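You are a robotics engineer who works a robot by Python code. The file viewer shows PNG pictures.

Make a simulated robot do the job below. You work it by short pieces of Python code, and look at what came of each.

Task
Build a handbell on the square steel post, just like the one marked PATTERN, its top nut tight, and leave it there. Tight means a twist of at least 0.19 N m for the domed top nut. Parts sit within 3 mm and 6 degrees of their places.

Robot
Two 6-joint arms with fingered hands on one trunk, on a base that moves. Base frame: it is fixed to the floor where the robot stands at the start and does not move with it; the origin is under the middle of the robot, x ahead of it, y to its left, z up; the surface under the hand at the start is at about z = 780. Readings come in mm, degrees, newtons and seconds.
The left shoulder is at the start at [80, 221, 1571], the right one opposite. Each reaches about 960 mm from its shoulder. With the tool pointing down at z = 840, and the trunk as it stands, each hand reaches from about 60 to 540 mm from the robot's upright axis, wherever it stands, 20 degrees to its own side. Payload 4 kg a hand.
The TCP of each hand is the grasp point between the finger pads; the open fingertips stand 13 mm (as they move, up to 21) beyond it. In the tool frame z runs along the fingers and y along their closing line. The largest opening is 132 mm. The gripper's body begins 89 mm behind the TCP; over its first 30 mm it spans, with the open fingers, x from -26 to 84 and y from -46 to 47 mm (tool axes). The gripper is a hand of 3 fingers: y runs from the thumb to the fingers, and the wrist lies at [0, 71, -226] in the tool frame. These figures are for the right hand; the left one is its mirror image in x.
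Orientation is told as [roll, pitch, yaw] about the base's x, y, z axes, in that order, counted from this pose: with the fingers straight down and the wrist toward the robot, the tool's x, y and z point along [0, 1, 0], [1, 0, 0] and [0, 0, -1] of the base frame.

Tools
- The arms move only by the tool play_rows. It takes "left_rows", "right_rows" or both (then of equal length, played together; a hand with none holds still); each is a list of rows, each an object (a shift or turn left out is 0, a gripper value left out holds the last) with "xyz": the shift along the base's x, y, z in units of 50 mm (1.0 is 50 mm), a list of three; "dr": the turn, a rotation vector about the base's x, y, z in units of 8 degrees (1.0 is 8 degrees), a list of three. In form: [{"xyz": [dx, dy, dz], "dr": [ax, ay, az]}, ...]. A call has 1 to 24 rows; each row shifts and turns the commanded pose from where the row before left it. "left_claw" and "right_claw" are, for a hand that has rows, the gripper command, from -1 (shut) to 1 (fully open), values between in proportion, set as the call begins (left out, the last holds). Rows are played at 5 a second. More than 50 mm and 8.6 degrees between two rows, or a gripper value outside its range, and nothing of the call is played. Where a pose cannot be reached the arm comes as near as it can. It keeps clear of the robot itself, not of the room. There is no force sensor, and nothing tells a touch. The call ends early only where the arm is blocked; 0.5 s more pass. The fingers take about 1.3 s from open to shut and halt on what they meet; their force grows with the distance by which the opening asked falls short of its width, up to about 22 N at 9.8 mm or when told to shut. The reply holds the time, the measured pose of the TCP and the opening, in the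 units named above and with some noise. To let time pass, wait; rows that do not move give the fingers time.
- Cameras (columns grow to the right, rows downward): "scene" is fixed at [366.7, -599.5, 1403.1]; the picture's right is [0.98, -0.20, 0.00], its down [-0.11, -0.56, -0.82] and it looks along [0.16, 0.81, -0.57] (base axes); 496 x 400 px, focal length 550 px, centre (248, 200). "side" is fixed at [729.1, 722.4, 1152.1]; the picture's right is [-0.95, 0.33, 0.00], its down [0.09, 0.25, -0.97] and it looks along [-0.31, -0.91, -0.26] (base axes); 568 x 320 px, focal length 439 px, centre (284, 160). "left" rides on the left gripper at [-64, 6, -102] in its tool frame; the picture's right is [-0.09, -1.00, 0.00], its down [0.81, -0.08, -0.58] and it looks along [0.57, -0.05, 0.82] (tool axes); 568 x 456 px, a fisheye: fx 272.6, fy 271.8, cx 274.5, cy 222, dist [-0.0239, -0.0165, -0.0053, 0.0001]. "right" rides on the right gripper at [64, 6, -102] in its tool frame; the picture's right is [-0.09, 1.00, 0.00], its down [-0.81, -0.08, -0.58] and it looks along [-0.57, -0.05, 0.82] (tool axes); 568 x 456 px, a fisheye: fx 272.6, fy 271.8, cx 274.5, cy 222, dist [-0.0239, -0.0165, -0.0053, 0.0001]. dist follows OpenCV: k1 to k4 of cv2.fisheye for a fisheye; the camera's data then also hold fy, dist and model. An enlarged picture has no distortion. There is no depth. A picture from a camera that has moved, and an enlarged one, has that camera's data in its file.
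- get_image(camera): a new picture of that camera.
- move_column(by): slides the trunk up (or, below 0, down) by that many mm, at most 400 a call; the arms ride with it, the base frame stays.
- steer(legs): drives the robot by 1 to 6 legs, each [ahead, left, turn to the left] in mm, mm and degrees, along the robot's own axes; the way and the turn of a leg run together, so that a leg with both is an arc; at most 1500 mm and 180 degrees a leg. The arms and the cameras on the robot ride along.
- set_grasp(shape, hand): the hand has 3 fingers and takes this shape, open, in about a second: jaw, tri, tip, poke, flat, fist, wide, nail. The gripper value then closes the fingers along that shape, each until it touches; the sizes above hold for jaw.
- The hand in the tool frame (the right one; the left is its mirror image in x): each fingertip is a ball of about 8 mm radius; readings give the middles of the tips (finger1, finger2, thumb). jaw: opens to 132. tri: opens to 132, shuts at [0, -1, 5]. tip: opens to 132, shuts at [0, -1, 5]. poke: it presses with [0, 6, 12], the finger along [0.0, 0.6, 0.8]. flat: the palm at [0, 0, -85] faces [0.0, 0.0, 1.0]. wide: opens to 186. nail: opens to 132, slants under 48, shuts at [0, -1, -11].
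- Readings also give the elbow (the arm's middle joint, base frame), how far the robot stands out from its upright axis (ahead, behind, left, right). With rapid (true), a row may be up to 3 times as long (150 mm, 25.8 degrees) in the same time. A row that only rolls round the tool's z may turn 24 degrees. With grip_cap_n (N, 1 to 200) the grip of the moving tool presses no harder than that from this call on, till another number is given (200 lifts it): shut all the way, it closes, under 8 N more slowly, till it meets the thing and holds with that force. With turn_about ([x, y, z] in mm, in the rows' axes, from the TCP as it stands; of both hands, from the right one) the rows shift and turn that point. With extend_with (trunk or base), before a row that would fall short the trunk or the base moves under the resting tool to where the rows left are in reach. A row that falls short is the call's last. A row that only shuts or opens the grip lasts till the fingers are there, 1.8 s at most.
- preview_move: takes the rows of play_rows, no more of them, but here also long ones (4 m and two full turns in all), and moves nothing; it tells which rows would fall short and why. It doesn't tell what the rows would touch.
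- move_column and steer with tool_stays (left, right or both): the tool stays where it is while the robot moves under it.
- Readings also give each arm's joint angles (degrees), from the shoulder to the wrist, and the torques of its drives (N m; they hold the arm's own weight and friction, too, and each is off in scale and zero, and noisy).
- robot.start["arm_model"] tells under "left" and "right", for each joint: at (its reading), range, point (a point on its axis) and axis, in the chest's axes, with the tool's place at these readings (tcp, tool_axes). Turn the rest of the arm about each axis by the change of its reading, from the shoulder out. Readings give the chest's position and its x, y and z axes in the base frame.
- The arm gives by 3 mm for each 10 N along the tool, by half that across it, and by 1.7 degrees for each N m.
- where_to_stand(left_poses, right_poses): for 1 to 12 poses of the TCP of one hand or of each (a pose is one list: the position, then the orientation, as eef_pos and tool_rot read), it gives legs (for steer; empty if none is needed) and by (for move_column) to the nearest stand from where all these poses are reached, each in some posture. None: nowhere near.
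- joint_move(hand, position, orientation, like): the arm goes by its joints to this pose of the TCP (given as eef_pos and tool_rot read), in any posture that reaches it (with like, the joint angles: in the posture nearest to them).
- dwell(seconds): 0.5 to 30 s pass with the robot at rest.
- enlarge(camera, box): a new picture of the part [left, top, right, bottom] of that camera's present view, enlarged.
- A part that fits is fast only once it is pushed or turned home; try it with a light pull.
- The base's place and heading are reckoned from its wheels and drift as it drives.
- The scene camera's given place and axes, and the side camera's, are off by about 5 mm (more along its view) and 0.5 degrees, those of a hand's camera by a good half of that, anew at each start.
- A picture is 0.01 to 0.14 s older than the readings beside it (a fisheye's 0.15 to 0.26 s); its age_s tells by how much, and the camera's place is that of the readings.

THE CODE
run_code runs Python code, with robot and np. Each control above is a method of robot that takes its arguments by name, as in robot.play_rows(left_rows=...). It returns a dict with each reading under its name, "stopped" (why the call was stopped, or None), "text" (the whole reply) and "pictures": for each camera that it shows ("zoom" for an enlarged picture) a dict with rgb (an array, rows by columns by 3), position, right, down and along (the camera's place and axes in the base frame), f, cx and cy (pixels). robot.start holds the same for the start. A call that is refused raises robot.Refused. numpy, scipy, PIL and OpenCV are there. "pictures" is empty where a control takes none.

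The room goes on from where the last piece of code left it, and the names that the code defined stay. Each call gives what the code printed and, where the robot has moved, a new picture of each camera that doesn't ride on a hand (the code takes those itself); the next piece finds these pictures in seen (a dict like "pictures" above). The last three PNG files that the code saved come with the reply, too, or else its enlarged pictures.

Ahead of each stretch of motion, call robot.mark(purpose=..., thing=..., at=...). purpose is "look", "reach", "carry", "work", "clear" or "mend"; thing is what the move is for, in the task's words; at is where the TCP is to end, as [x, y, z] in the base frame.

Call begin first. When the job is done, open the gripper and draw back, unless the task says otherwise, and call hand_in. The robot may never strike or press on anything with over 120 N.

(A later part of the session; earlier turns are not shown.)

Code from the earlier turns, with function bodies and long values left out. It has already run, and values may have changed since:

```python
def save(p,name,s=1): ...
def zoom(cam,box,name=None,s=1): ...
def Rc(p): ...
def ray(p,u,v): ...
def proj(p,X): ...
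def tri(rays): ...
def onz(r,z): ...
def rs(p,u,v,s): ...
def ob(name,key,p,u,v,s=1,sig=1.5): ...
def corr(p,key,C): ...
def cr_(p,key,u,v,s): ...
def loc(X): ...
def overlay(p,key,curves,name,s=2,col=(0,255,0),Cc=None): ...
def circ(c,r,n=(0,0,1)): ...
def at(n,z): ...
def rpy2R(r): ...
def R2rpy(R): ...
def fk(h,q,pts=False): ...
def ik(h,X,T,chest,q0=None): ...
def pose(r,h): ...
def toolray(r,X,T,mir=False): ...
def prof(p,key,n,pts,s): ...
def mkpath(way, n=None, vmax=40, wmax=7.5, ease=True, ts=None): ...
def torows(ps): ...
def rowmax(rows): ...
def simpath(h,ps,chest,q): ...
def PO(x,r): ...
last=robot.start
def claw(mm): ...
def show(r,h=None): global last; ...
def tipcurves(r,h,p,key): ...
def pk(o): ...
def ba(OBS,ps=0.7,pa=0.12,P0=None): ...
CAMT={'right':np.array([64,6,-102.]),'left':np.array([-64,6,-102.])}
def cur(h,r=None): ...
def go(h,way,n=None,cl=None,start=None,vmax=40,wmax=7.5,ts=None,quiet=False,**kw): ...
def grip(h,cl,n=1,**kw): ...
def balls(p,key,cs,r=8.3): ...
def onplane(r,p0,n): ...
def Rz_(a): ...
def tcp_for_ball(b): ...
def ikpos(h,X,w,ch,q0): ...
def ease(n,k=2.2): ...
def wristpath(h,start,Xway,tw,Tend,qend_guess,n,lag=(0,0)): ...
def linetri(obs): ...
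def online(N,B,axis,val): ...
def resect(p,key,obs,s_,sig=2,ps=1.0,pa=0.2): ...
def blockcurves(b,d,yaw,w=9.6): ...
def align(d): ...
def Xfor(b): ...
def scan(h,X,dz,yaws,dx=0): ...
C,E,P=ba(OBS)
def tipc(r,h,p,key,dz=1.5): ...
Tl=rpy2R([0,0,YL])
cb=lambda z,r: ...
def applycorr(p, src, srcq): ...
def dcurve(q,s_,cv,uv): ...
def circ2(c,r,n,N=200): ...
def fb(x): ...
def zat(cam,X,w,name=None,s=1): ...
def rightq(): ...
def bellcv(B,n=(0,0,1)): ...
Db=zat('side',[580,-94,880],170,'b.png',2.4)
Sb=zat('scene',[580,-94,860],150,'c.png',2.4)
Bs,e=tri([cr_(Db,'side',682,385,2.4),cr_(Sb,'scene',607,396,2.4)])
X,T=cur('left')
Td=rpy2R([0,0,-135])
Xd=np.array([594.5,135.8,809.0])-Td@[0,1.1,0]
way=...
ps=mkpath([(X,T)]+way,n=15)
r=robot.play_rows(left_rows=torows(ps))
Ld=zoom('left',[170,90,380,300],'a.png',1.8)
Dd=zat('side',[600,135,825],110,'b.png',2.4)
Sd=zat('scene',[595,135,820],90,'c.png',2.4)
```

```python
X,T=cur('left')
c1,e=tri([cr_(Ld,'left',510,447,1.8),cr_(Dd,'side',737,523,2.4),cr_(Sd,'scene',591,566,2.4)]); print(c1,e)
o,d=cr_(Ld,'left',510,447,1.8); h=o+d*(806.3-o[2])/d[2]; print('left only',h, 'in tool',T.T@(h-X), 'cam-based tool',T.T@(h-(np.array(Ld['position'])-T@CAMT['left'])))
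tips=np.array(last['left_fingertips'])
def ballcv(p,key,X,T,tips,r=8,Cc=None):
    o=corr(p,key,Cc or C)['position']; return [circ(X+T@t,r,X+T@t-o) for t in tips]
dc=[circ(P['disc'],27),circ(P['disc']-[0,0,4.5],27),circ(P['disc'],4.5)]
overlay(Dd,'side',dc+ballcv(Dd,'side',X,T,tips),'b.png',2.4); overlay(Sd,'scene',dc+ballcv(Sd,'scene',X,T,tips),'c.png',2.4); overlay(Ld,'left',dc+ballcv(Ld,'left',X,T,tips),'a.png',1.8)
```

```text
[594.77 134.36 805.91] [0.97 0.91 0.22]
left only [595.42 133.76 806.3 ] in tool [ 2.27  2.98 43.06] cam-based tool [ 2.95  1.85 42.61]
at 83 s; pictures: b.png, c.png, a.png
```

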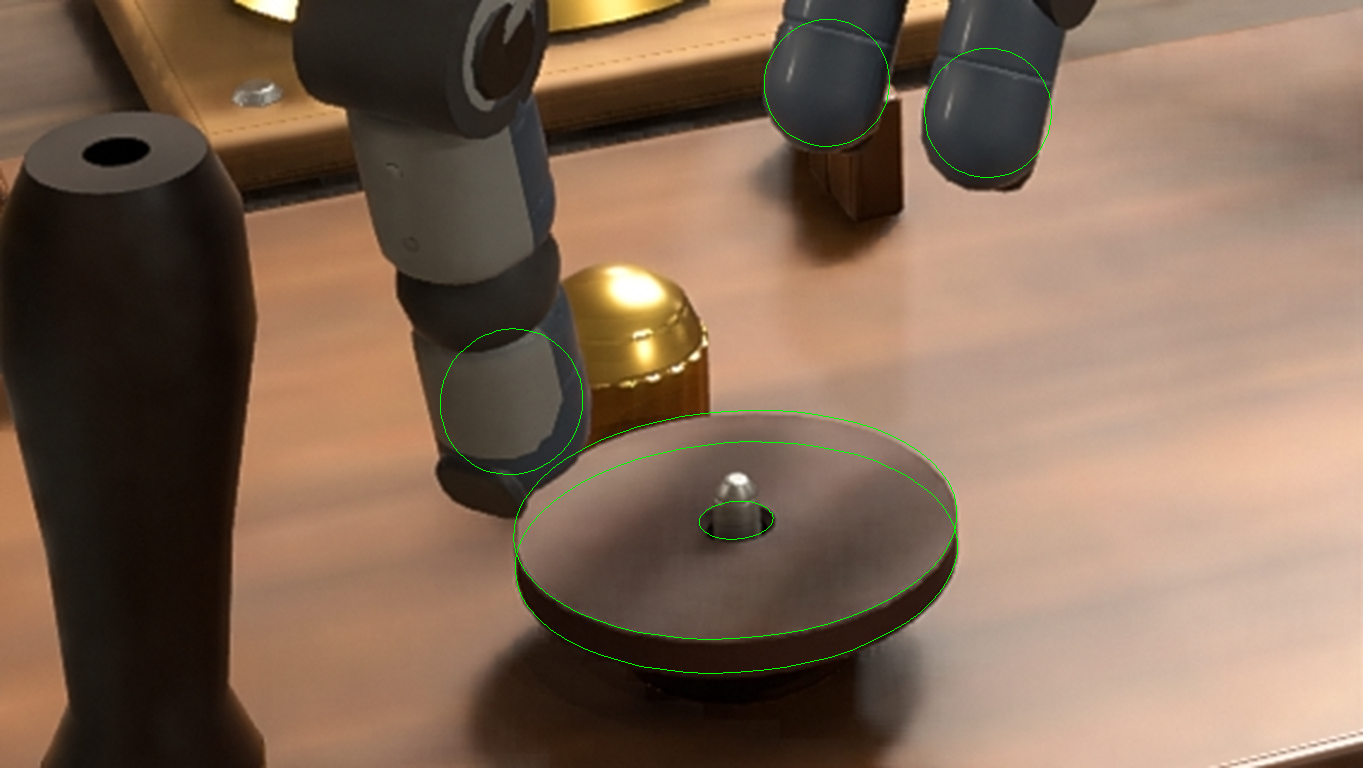

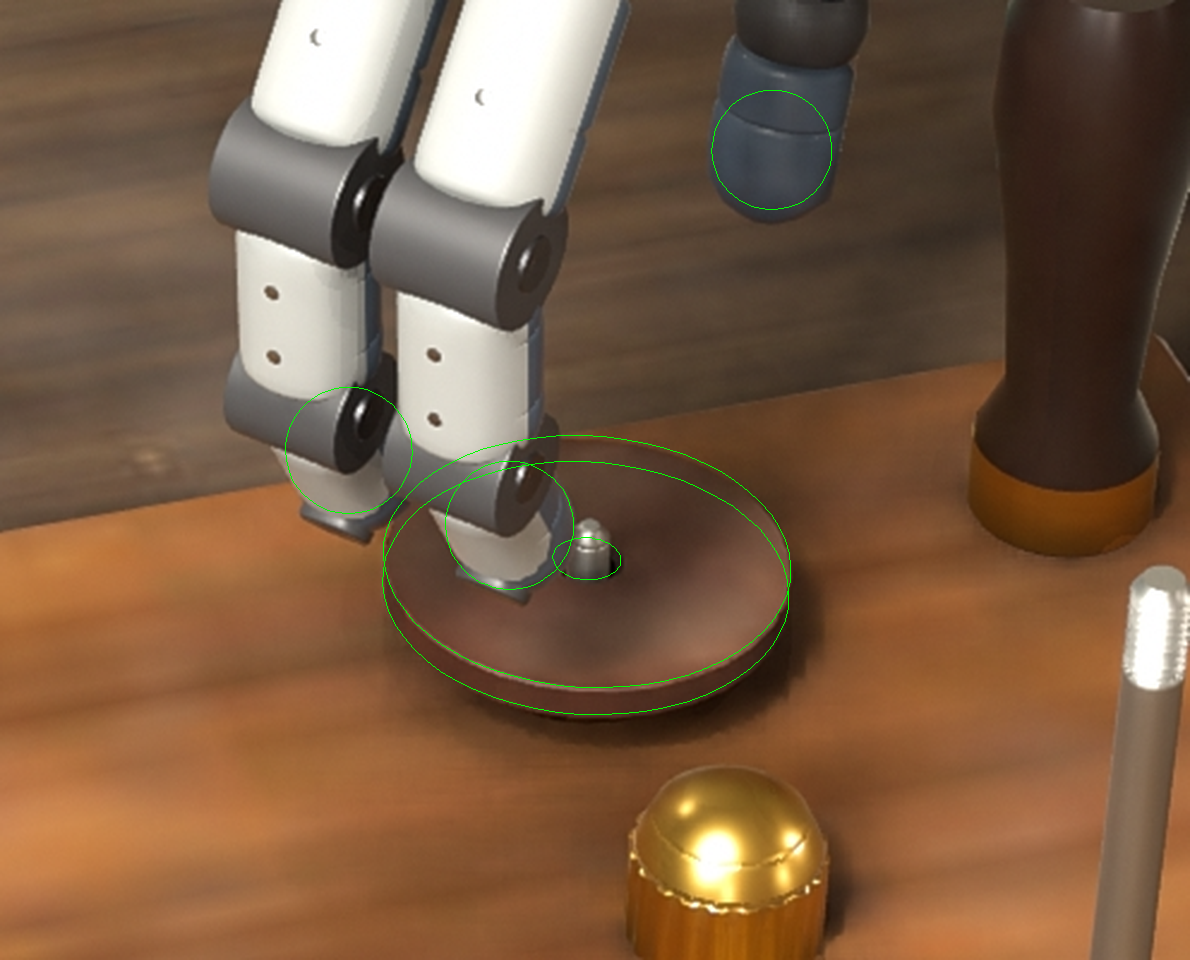

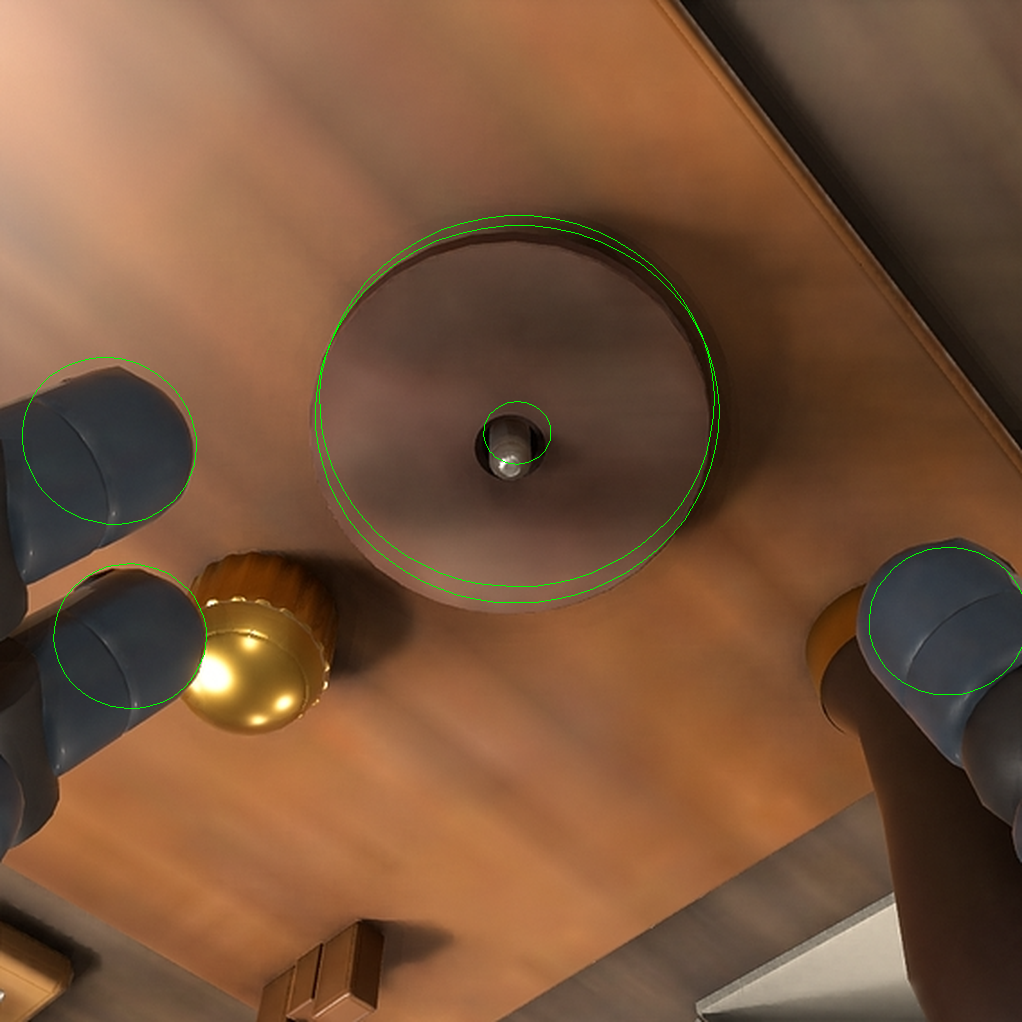

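```python
X1=X+T@[2.0,1.0,40.4]; print(X1)
r=go('left',[(X1,Td)],n=5,start=(X,T),cl=claw(66))
X,T=cur('left'); print(X); tips=np.array(last['left_fingertips'])
Ld=zoom('left',[150,110,400,360]); Dd=zat('side',[600,135,815],110); Sd=zat('scene',[595,135,820],90)
Pd=np.array([594.6,135.2,806.0])
dc=[circ(Pd,27),circ(Pd-[0,0,4.5],27),circ(Pd,4.5)]
overlay(Dd,'side',dc+ballcv(Dd,'side',X,T,tips),'b.png',2.4); overlay(Sd,'scene',dc+ballcv(Sd,'scene',X,T,tips),'c.png',2.4); overlay(Ld,'left',dc+ballcv(Ld,'left',X,T,tips),'a.png',1.8)
```

```text
[596.63 135.36 808.96]
(np.float64(13.090593310388599), np.float64(0.07922512674846653), 5)
t 84.9 stopped None chest [2.3, -0.5, 1441.7] base [1.6, 1.1, -0.1]
left [596.1, 133.7, 809.4] [-0.1, 0.3, -135.2] gap 66.0 [[-11.7, 41.2, 5.3], [11.5, 40.8, 5.0], [-0.3, -42.4, 3.9]] 
   q [-16.5, 16.9, 0.0, 69.6, -37.6, -69.2, -110.4] tau [0.1, 15.03, -0.69, 7.12, -0.45, 0.34, 0.04]
[596.   134.01 808.96]
at 85 s; pictures: scene, side, b.png, c.png, a.png
```

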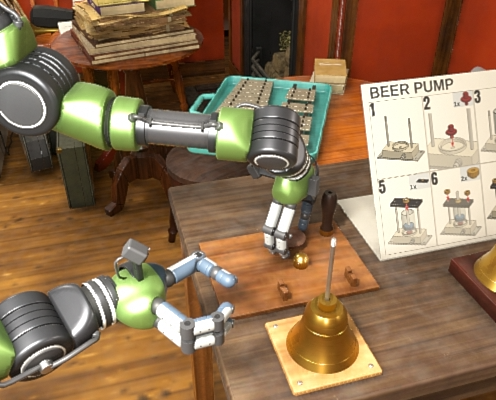

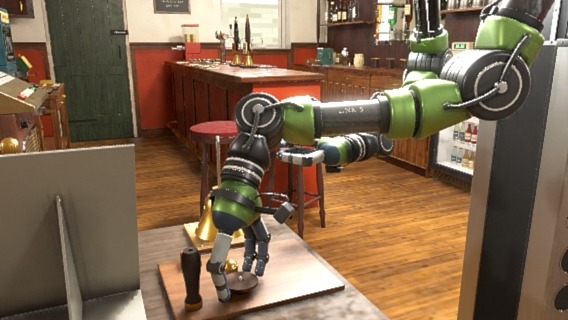

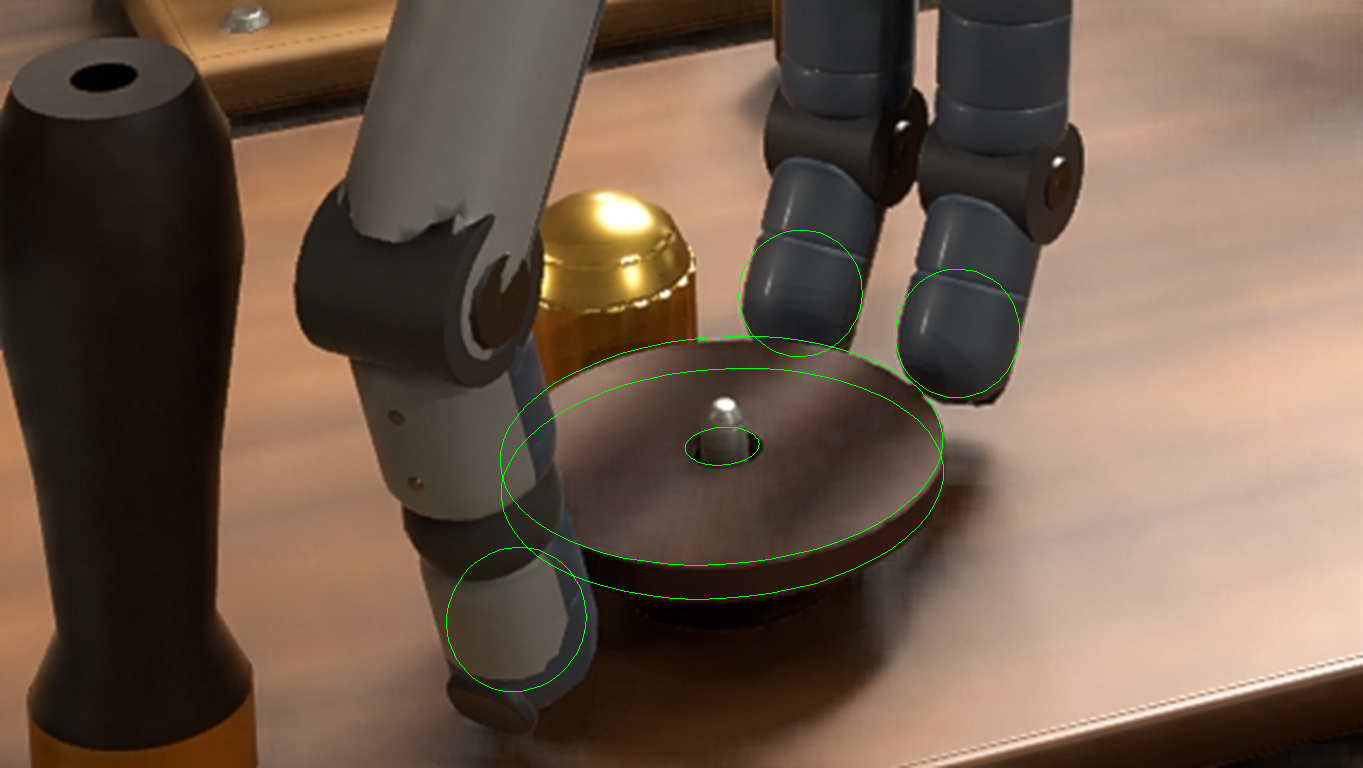

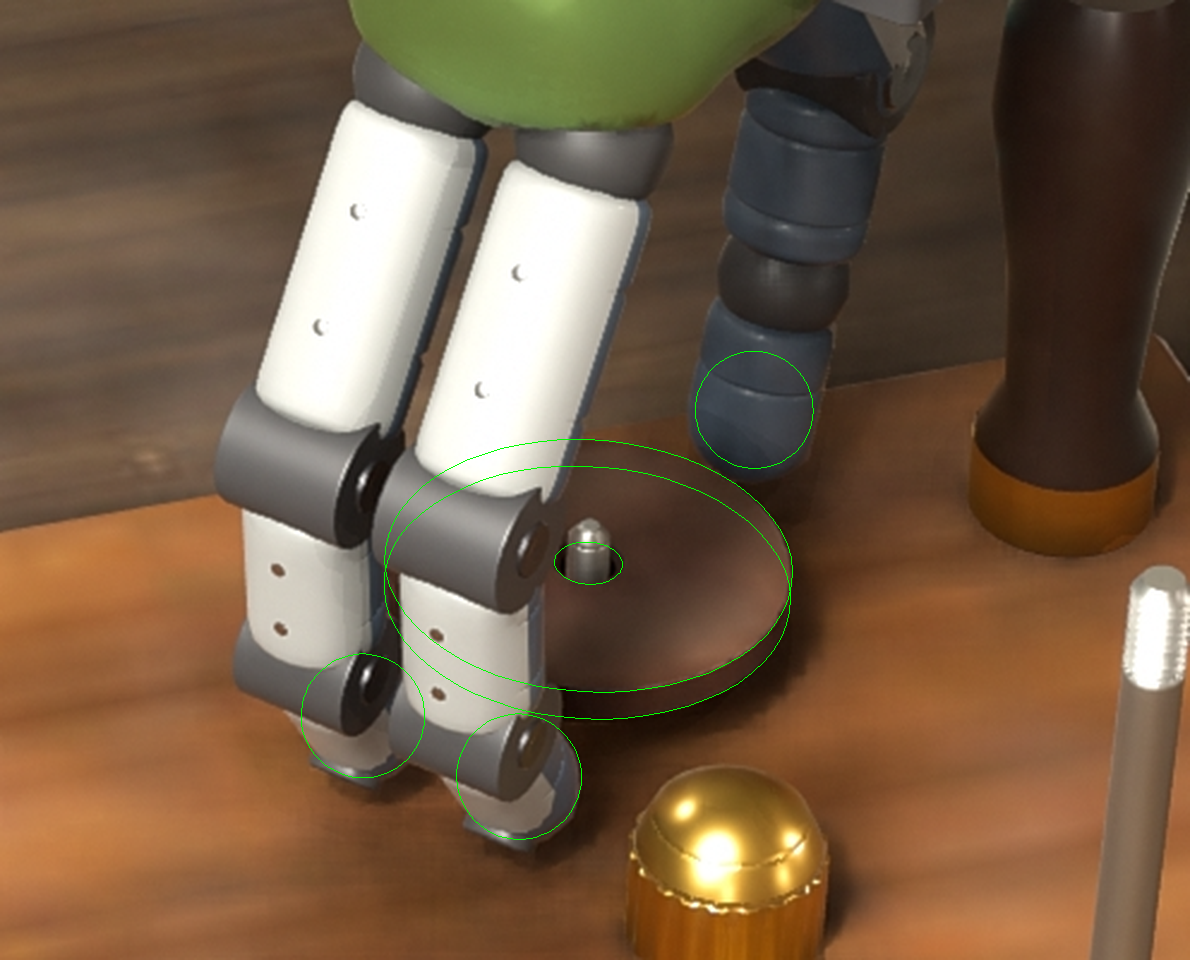

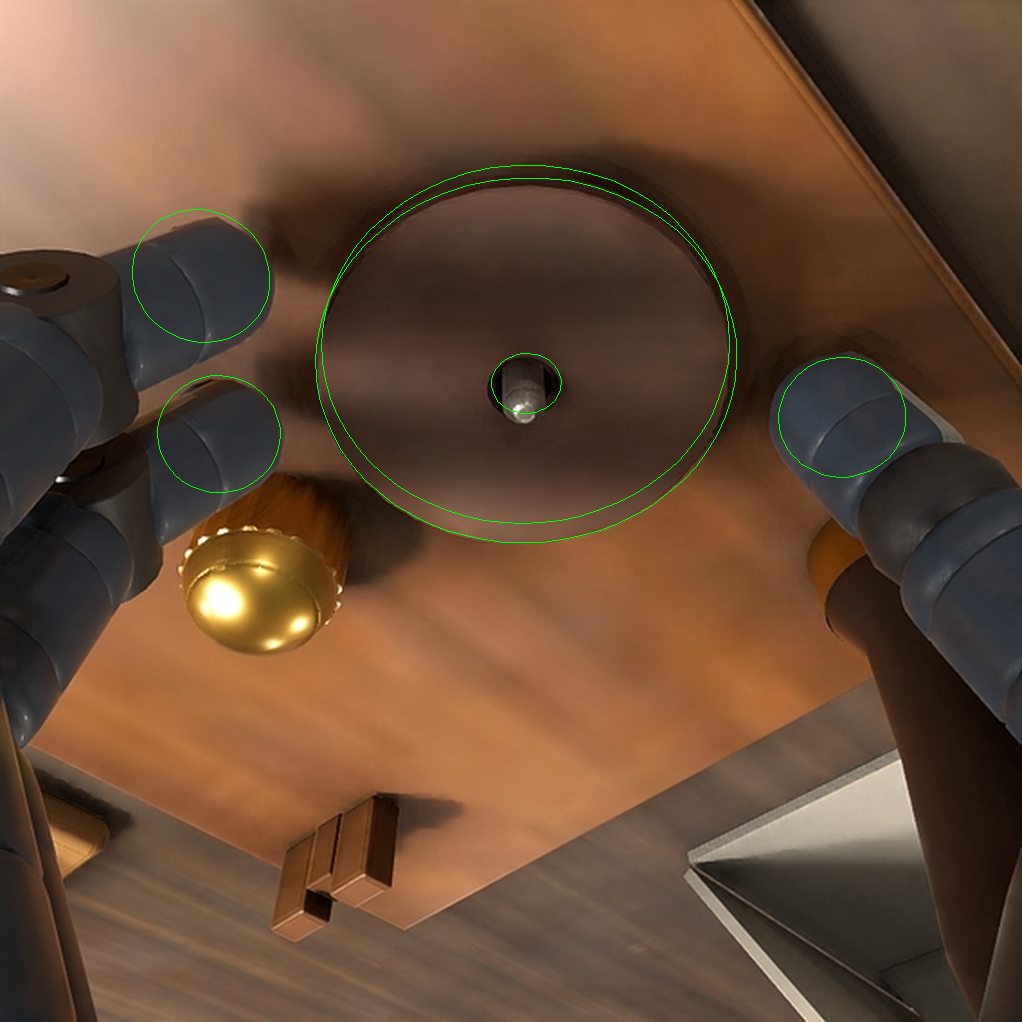

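```python
r=grip('left',-1,1,grip_cap_n=11)
Ld=zoom('left',[150,110,400,360],'a.png',1.8); Dd=zat('side',[600,135,815],110,'b.png',2.4)
```

```text
t 86.3 stopped None chest [2.5, -0.4, 1441.7] base [1.6, 1.1, -0.1]
left [596.3, 133.8, 809.2] [-0.1, 0.3, -135.1] gap 46.4 [[-12.2, 31.5, 4.6], [12.2, 30.5, 4.6], [0.1, -31.5, 4.5]] 
   q [-16.5, 16.9, 0.0, 69.5, -37.6, -69.1, -110.4] tau [-0.47, 15.22, -0.83, 6.9, -0.38, 0.07, -0.01]
at 86 s; pictures: scene, side, a.png, b.png
```

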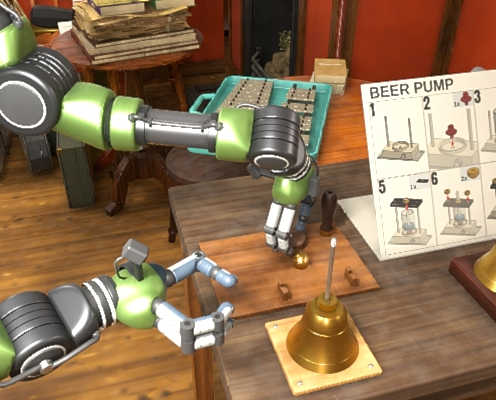

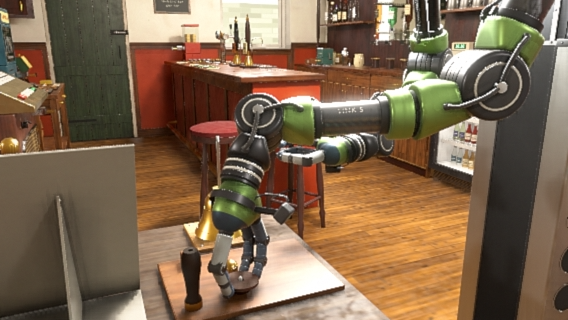

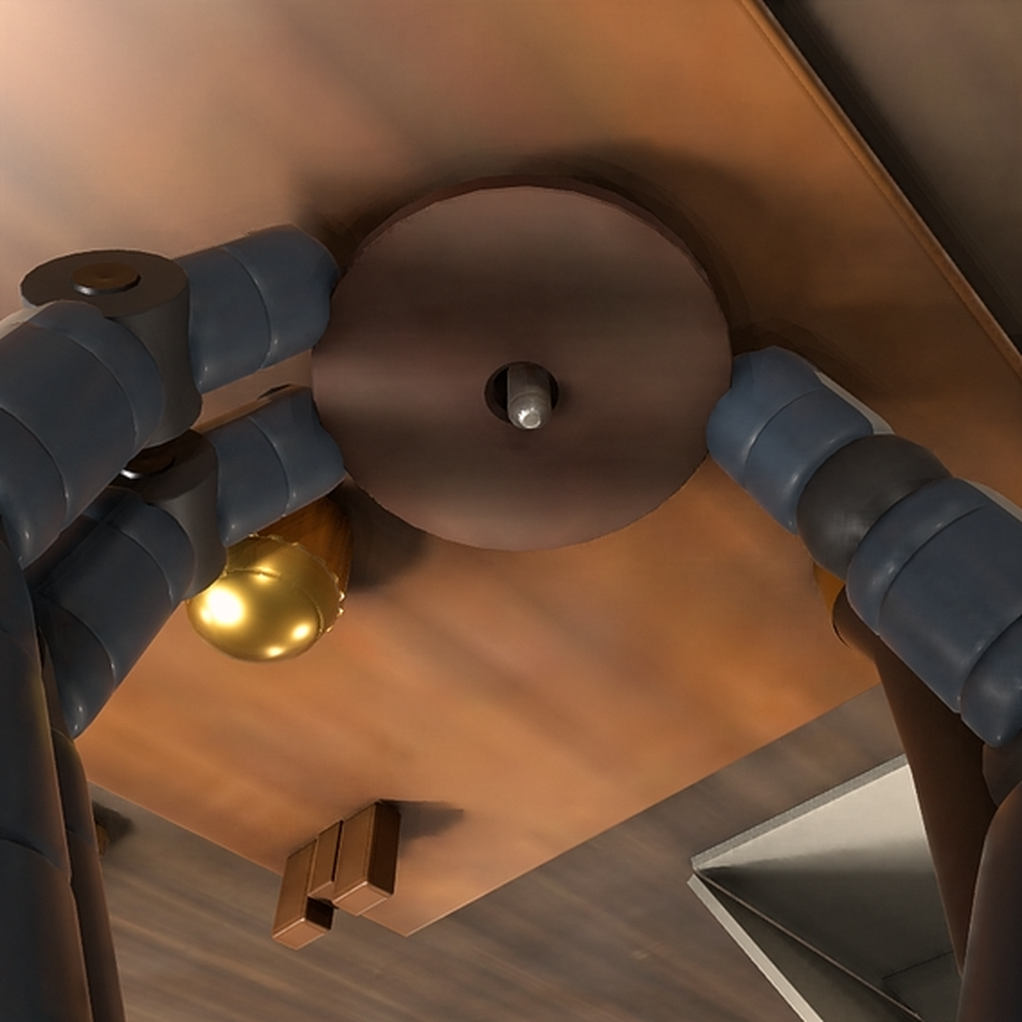

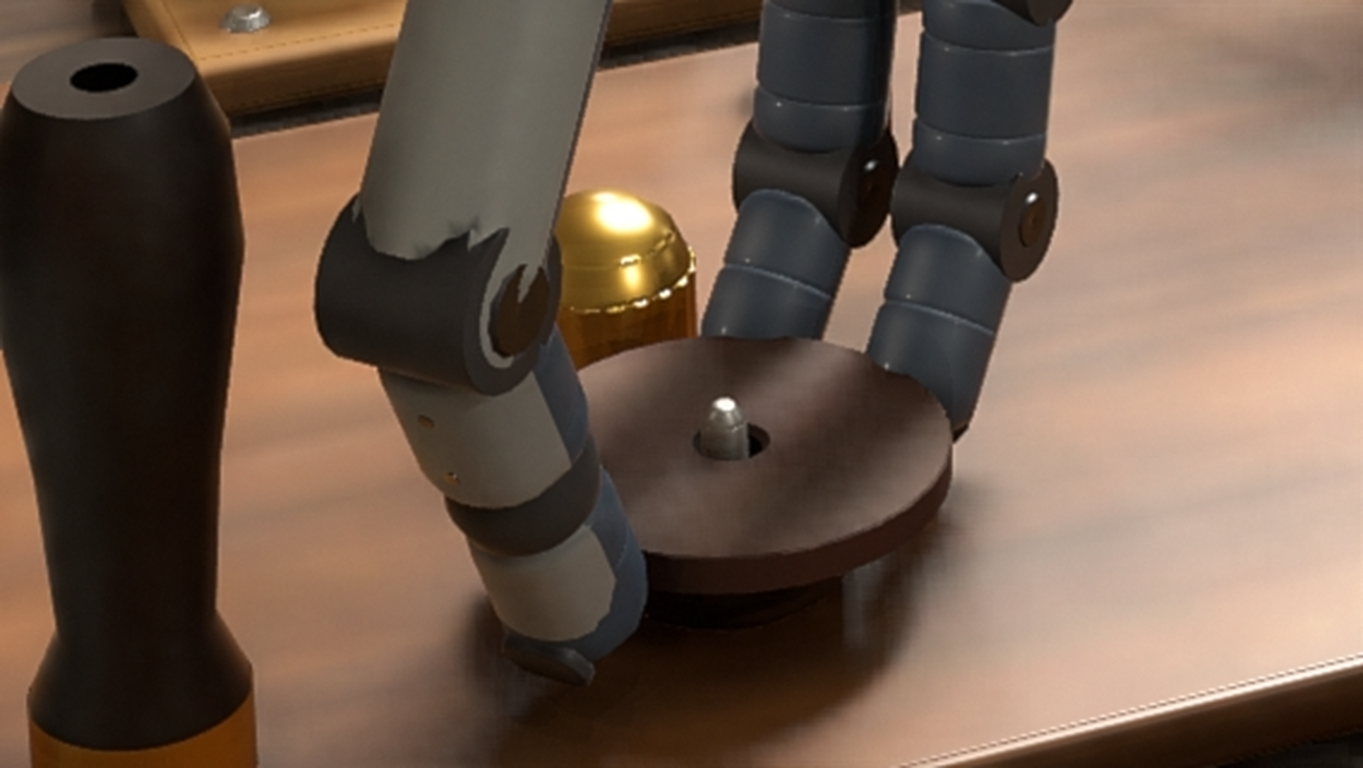

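```python
robot.mark(purpose='carry',thing='leather disc',at=[581.0,-93.0,900.0])
def intool(p,h,u,v,s_,z,r=None):
    X,T=pose(r or last,h); o,d=cr_(p,h,u,v,s_); X=np.array(p['position'])-T@CAMT[h]
    o=T.T@(o-X); d=T.T@d; return o+d*(z-o[2])/d[2]
print(intool(Ld,'left',521,393,1.8,2.6))
r=robot.play_rows(left_rows=[{'xyz':[0,0,v/50]} for v in (5,8,12,14)]); show(r,'left')
Ld=zoom('left',[150,110,400,360],'a.png',1.8); Dd=zat('side',[600,135,845],110,'b.png',2.4)
```

```text
[-0.02  0.97  2.6 ]
t 87.7 stopped None chest [2.2, -0.5, 1441.7] base [1.6, 1.1, -0.1]
left [597.0, 135.1, 845.7] [0.0, 0.3, -135.1] gap 46.9 [[-12.2, 31.5, 4.6], [12.2, 30.5, 4.6], [-0.6, -30.9, 2.5]] 
   q [-16.4, 16.1, 0.0, 77.1, -36.2, -74.5, -114.7] tau [0.83, 15.43, -0.57, 7.58, -0.4, 0.25, -0.08]
at 88 s; pictures: scene, side, a.png, b.png
```

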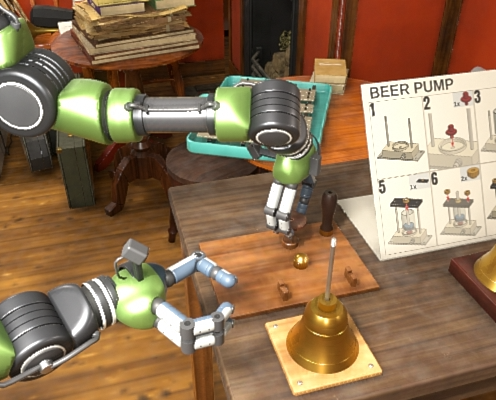

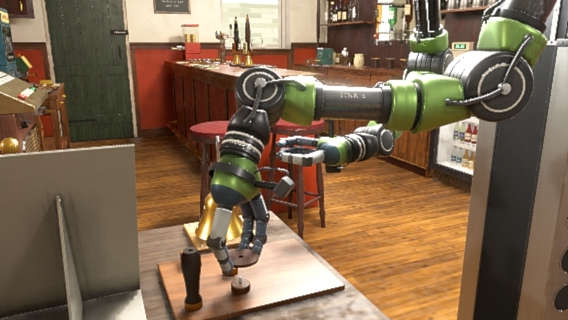

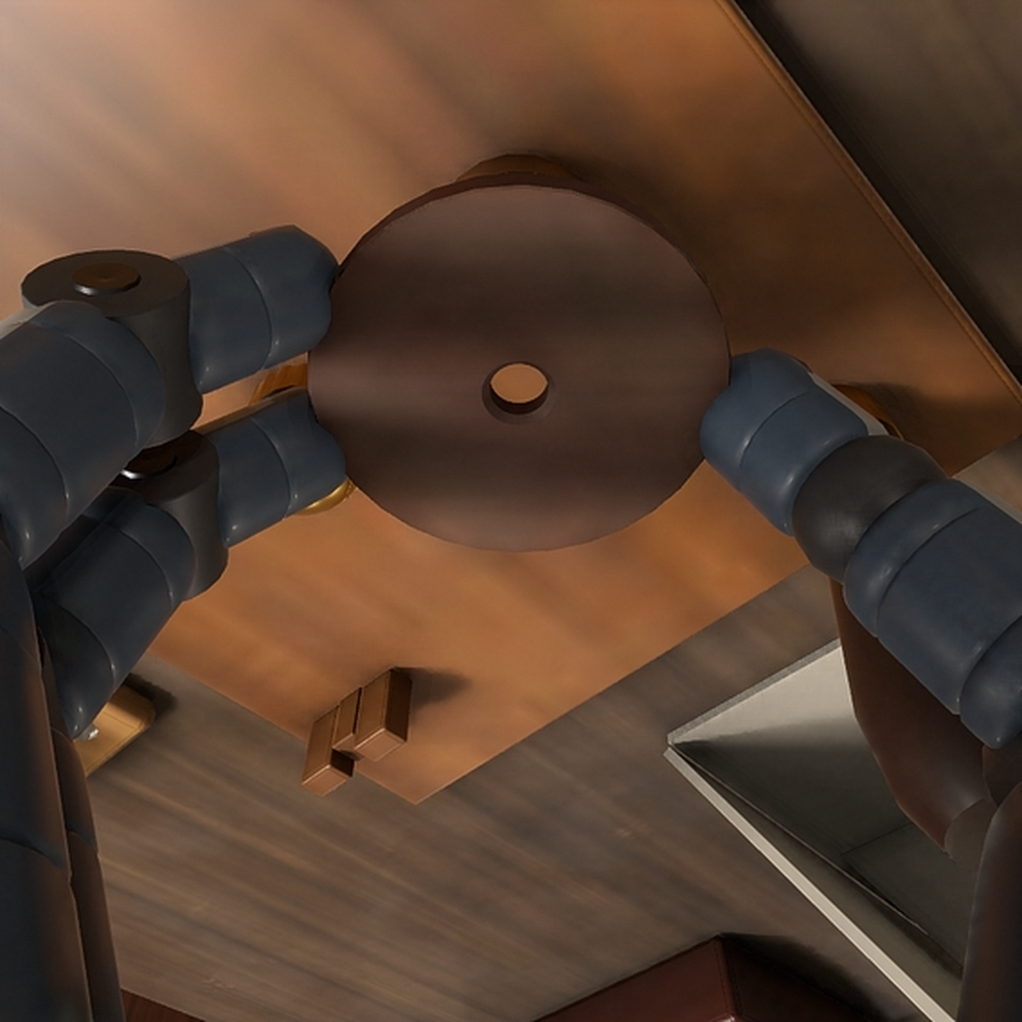

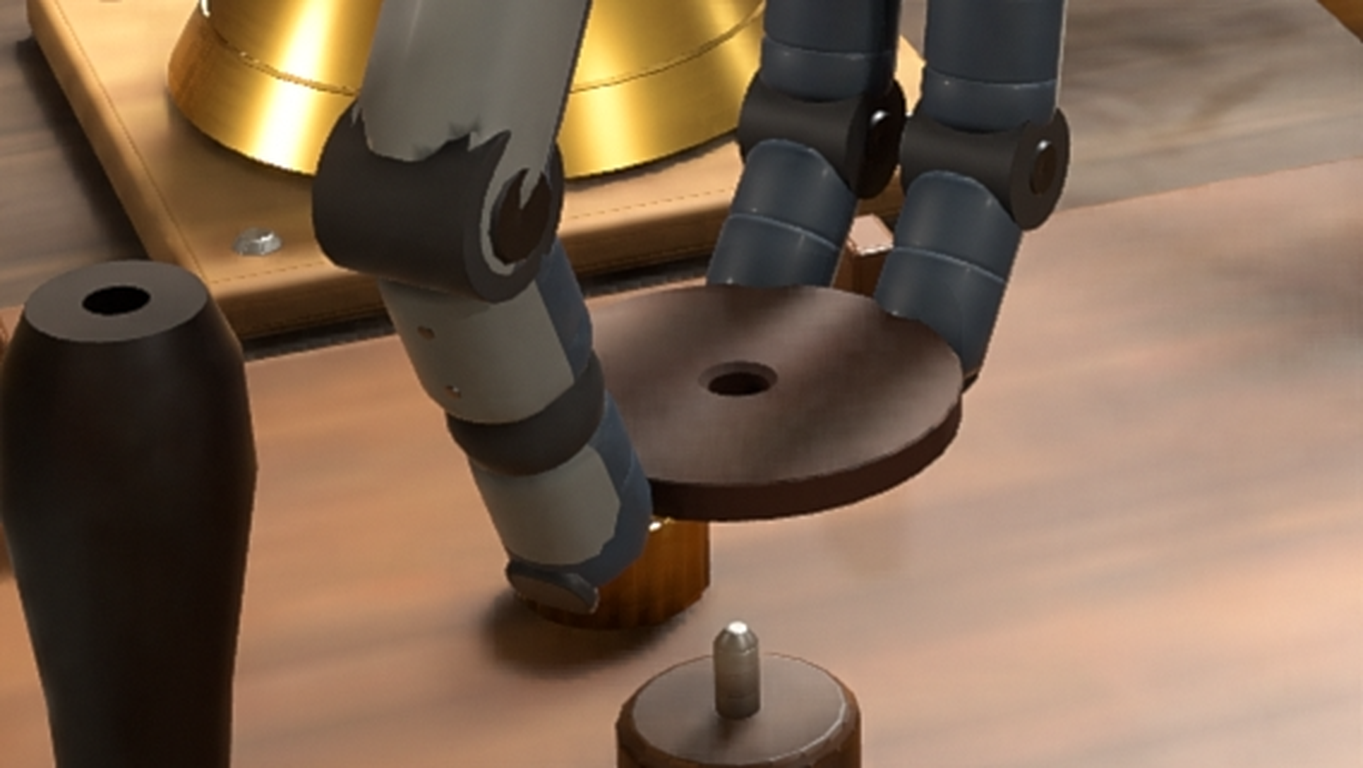

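```python
hd=intool(Ld,'left',518,392,1.8,2.6); print(hd)
X,T=cur('left')
Xa=np.r_[P['rt'][:2],0]-Td@np.r_[hd[:2],0]
way=[(np.array([594,120,905.]),Td),(np.array([588,40,990.]),Td),(np.array([582,-50,1015.]),Td),(Xa+[0,0,1010],Td),(Xa+[0,0,996],Td)]
ps=mkpath([(X,T)]+way,n=16,ts=[0,2,4.8,7.3,9.2,10.3]); print(np.array([p[0] for p in ps]).round(0)); print(rowmax(torows(ps)))
pv=robot.preview_move(left_rows=torows(ps))['text']; print(pv)
if pv.startswith('every row'):
    r=robot.play_rows(left_rows=torows(ps)); show(r,'left')
    Ld=zoom('left',[200,130,350,280],'a.png',1.8); Dd=zat('side',[580,-94,985],95,'b.png',2.4); Rd=zat('right',[580,-94,985],90,'c.png',1.8)
```

```text
[-0.39  1.32  2.6 ]
[[ 596.  135.  846.]
 [ 596.  135.  853.]
 [ 595.  132.  869.]
 [ 595.  125.  891.]
 [ 594.  116.  913.]
 [ 592.  100.  938.]
 [ 591.   77.  963.]
 [ 589.   51.  984.]
 [ 587.   27.  996.]
 [ 585.   -1. 1006.]
 [ 583.  -29. 1013.]
 [ 582.  -52. 1015.]
 [ 582.  -74. 1014.]
 [ 581.  -90. 1012.]
 [ 581.  -93. 1007.]
 [ 581.  -93.  999.]
 [ 581.  -93.  996.]]
(np.float64(34.042682394038195), np.float64(0.1155761348288653), 16)
every row is in reach
left fingertips at the last pose, as now bent (base frame): [[551.0, -108.0, 992.0], [569.0, -124.0, 992.0], [604.0, -71.0, 994.0]]
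t 92.0 stopped None chest [2.2, -1.5, 1442.3] base [1.6, 1.1, -0.1]
left [583.2, -94.8, 997.1] [0.0, 0.0, -134.7] gap 46.9 [[-12.2, 31.5, 4.6], [12.2, 30.5, 4.6], [-0.6, -30.9, 2.5]] 
   q [-38.9, 34.3, 0.0, 74.0, -40.5, -100.2, -106.2] tau [0.72, 19.07, -0.39, 7.17, -0.58, 0.15, 0.0]
at 92 s; pictures: scene, side, a.png, b.png, c.png
```

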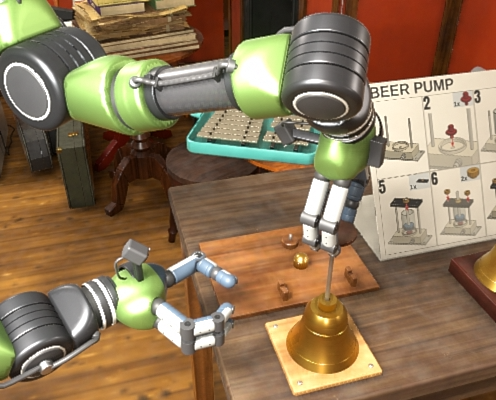

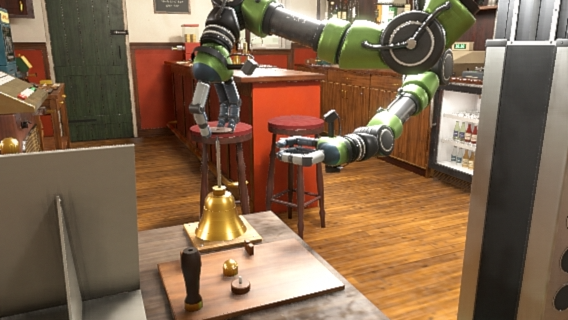

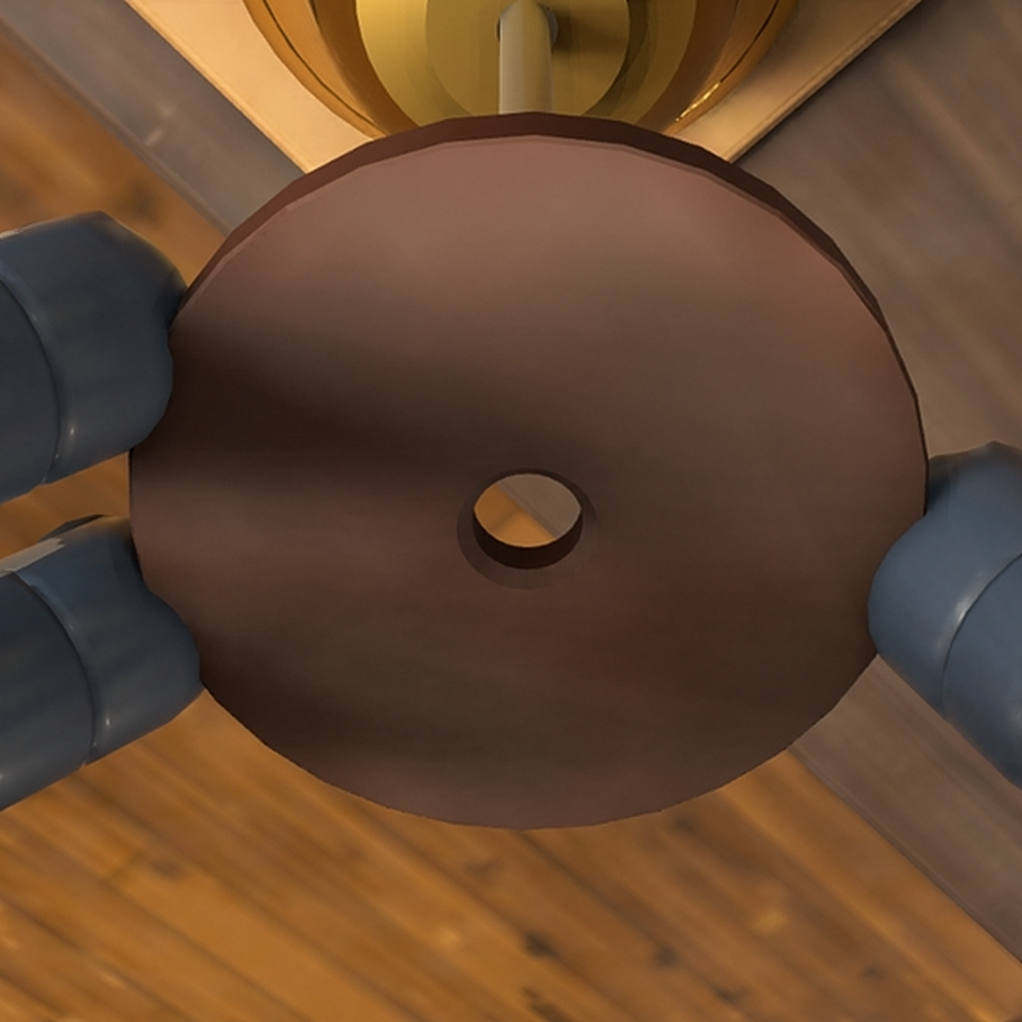

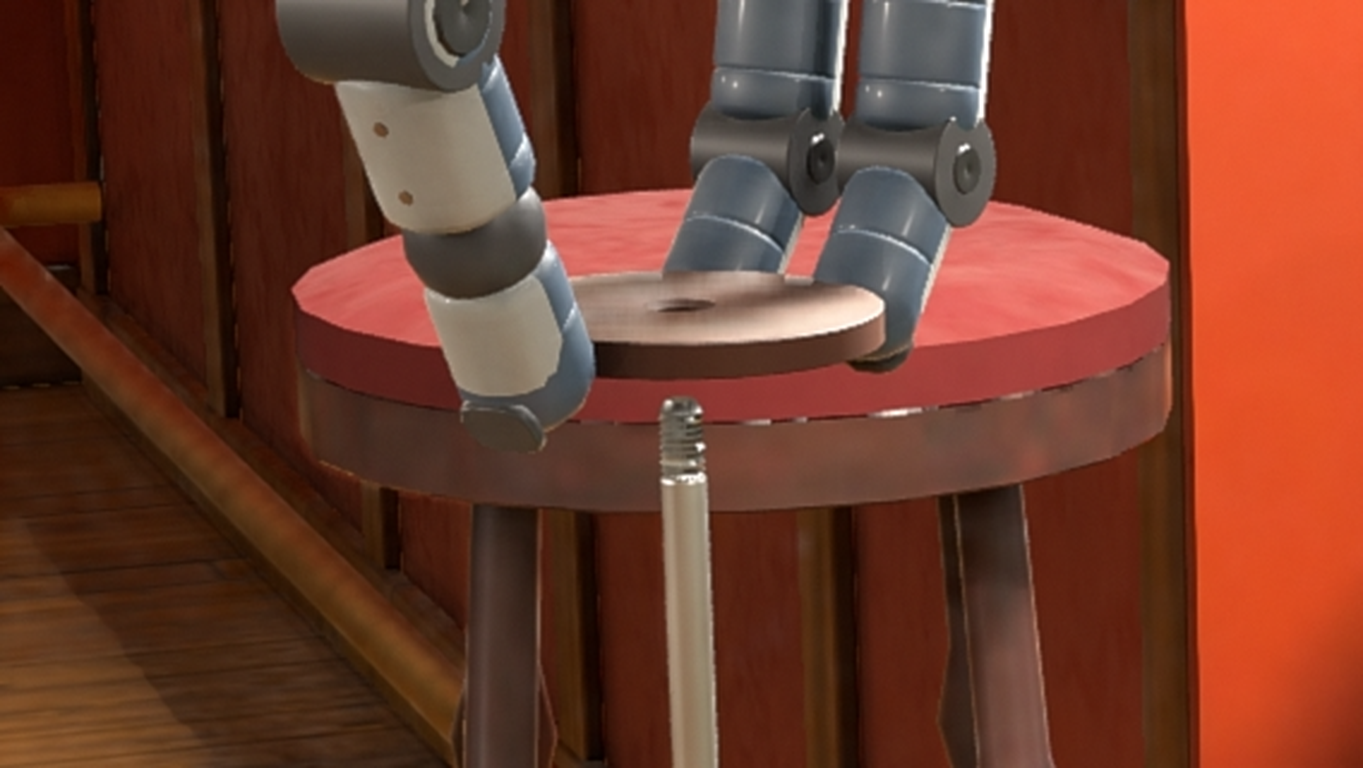

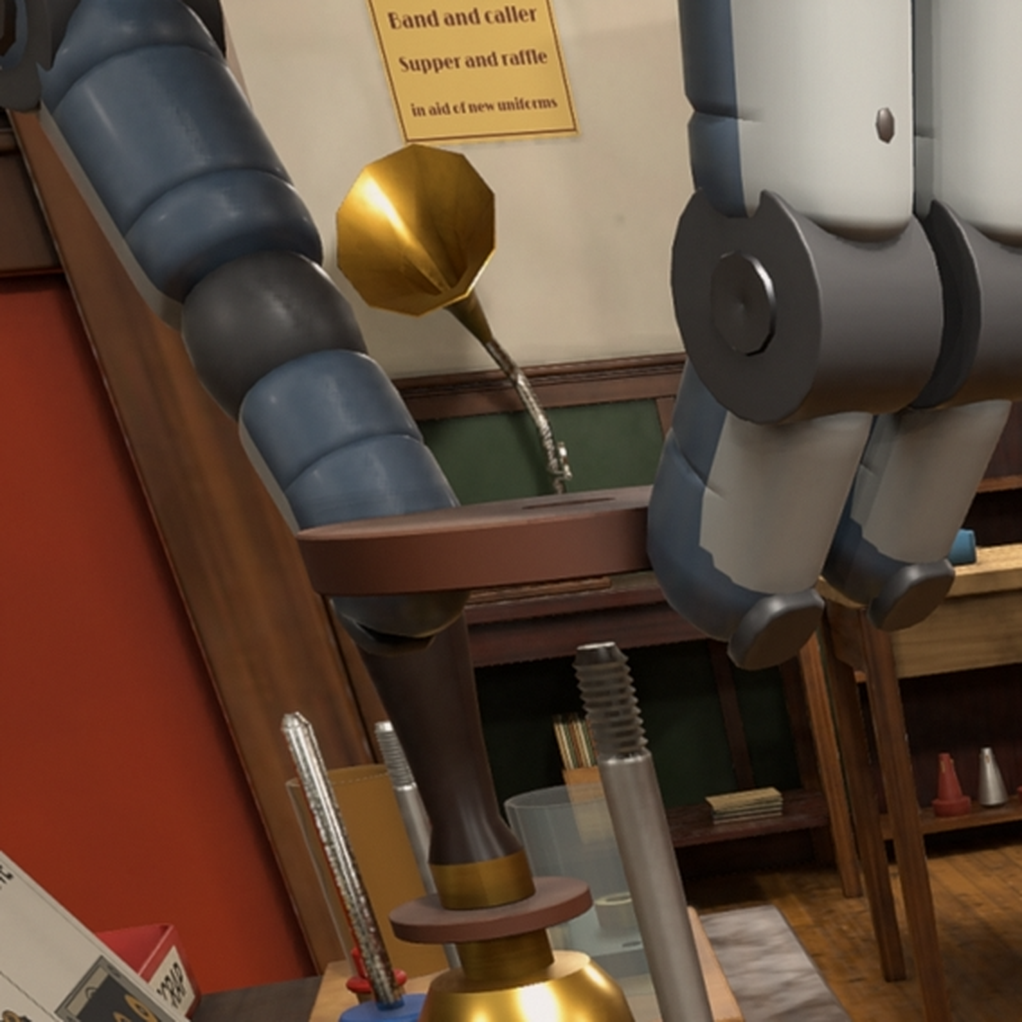

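```python
h1,e1=tri([cr_(Dd,'side',683,305,2.4),cr_(Rd,'right',568,503,1.8)]); t1,e2=tri([cr_(Dd,'side',680,399,2.4),cr_(Rd,'right',596,646,1.8)])
print(h1,e1,t1,e2,h1-t1)
```

```text
[579.24 -94.3  995.51] [0.29 0.29] [580.23 -93.59 982.86] [0.36 0.36] [-0.99 -0.72 12.65]
at 92 s; pictures: none, as the robot has not moved
```

```python
rows=[{'xyz':[0.7/50,0.5/50,-2/50]},{'xyz':[0.3/50,0.2/50,-3/50]}]+[{'xyz':[0,0,-3.5/50]}]*4
r=robot.play_rows(left_rows=rows); show(r,'left')
Ld=zoom('left',[200,130,350,280],'a.png',1.8); Rd=zat('right',[580,-94,985],90,'c.png',1.8)
```

```text
t 93.6 stopped None chest [2.1, -1.5, 1442.3] base [1.6, 1.1, -0.1]
left [583.5, -92.6, 979.6] [0.0, 0.0, -134.6] gap 46.2 [[-12.2, 31.5, 4.6], [12.1, 30.4, 5.3], [-0.2, -31.7, 3.8]] 
   q [-38.7, 33.7, 0.0, 71.9, -40.2, -98.0, -104.5] tau [1.25, 18.93, 0.25, 6.18, -0.54, 0.19, 0.03]
at 94 s; pictures: scene, side, a.png, c.png
```

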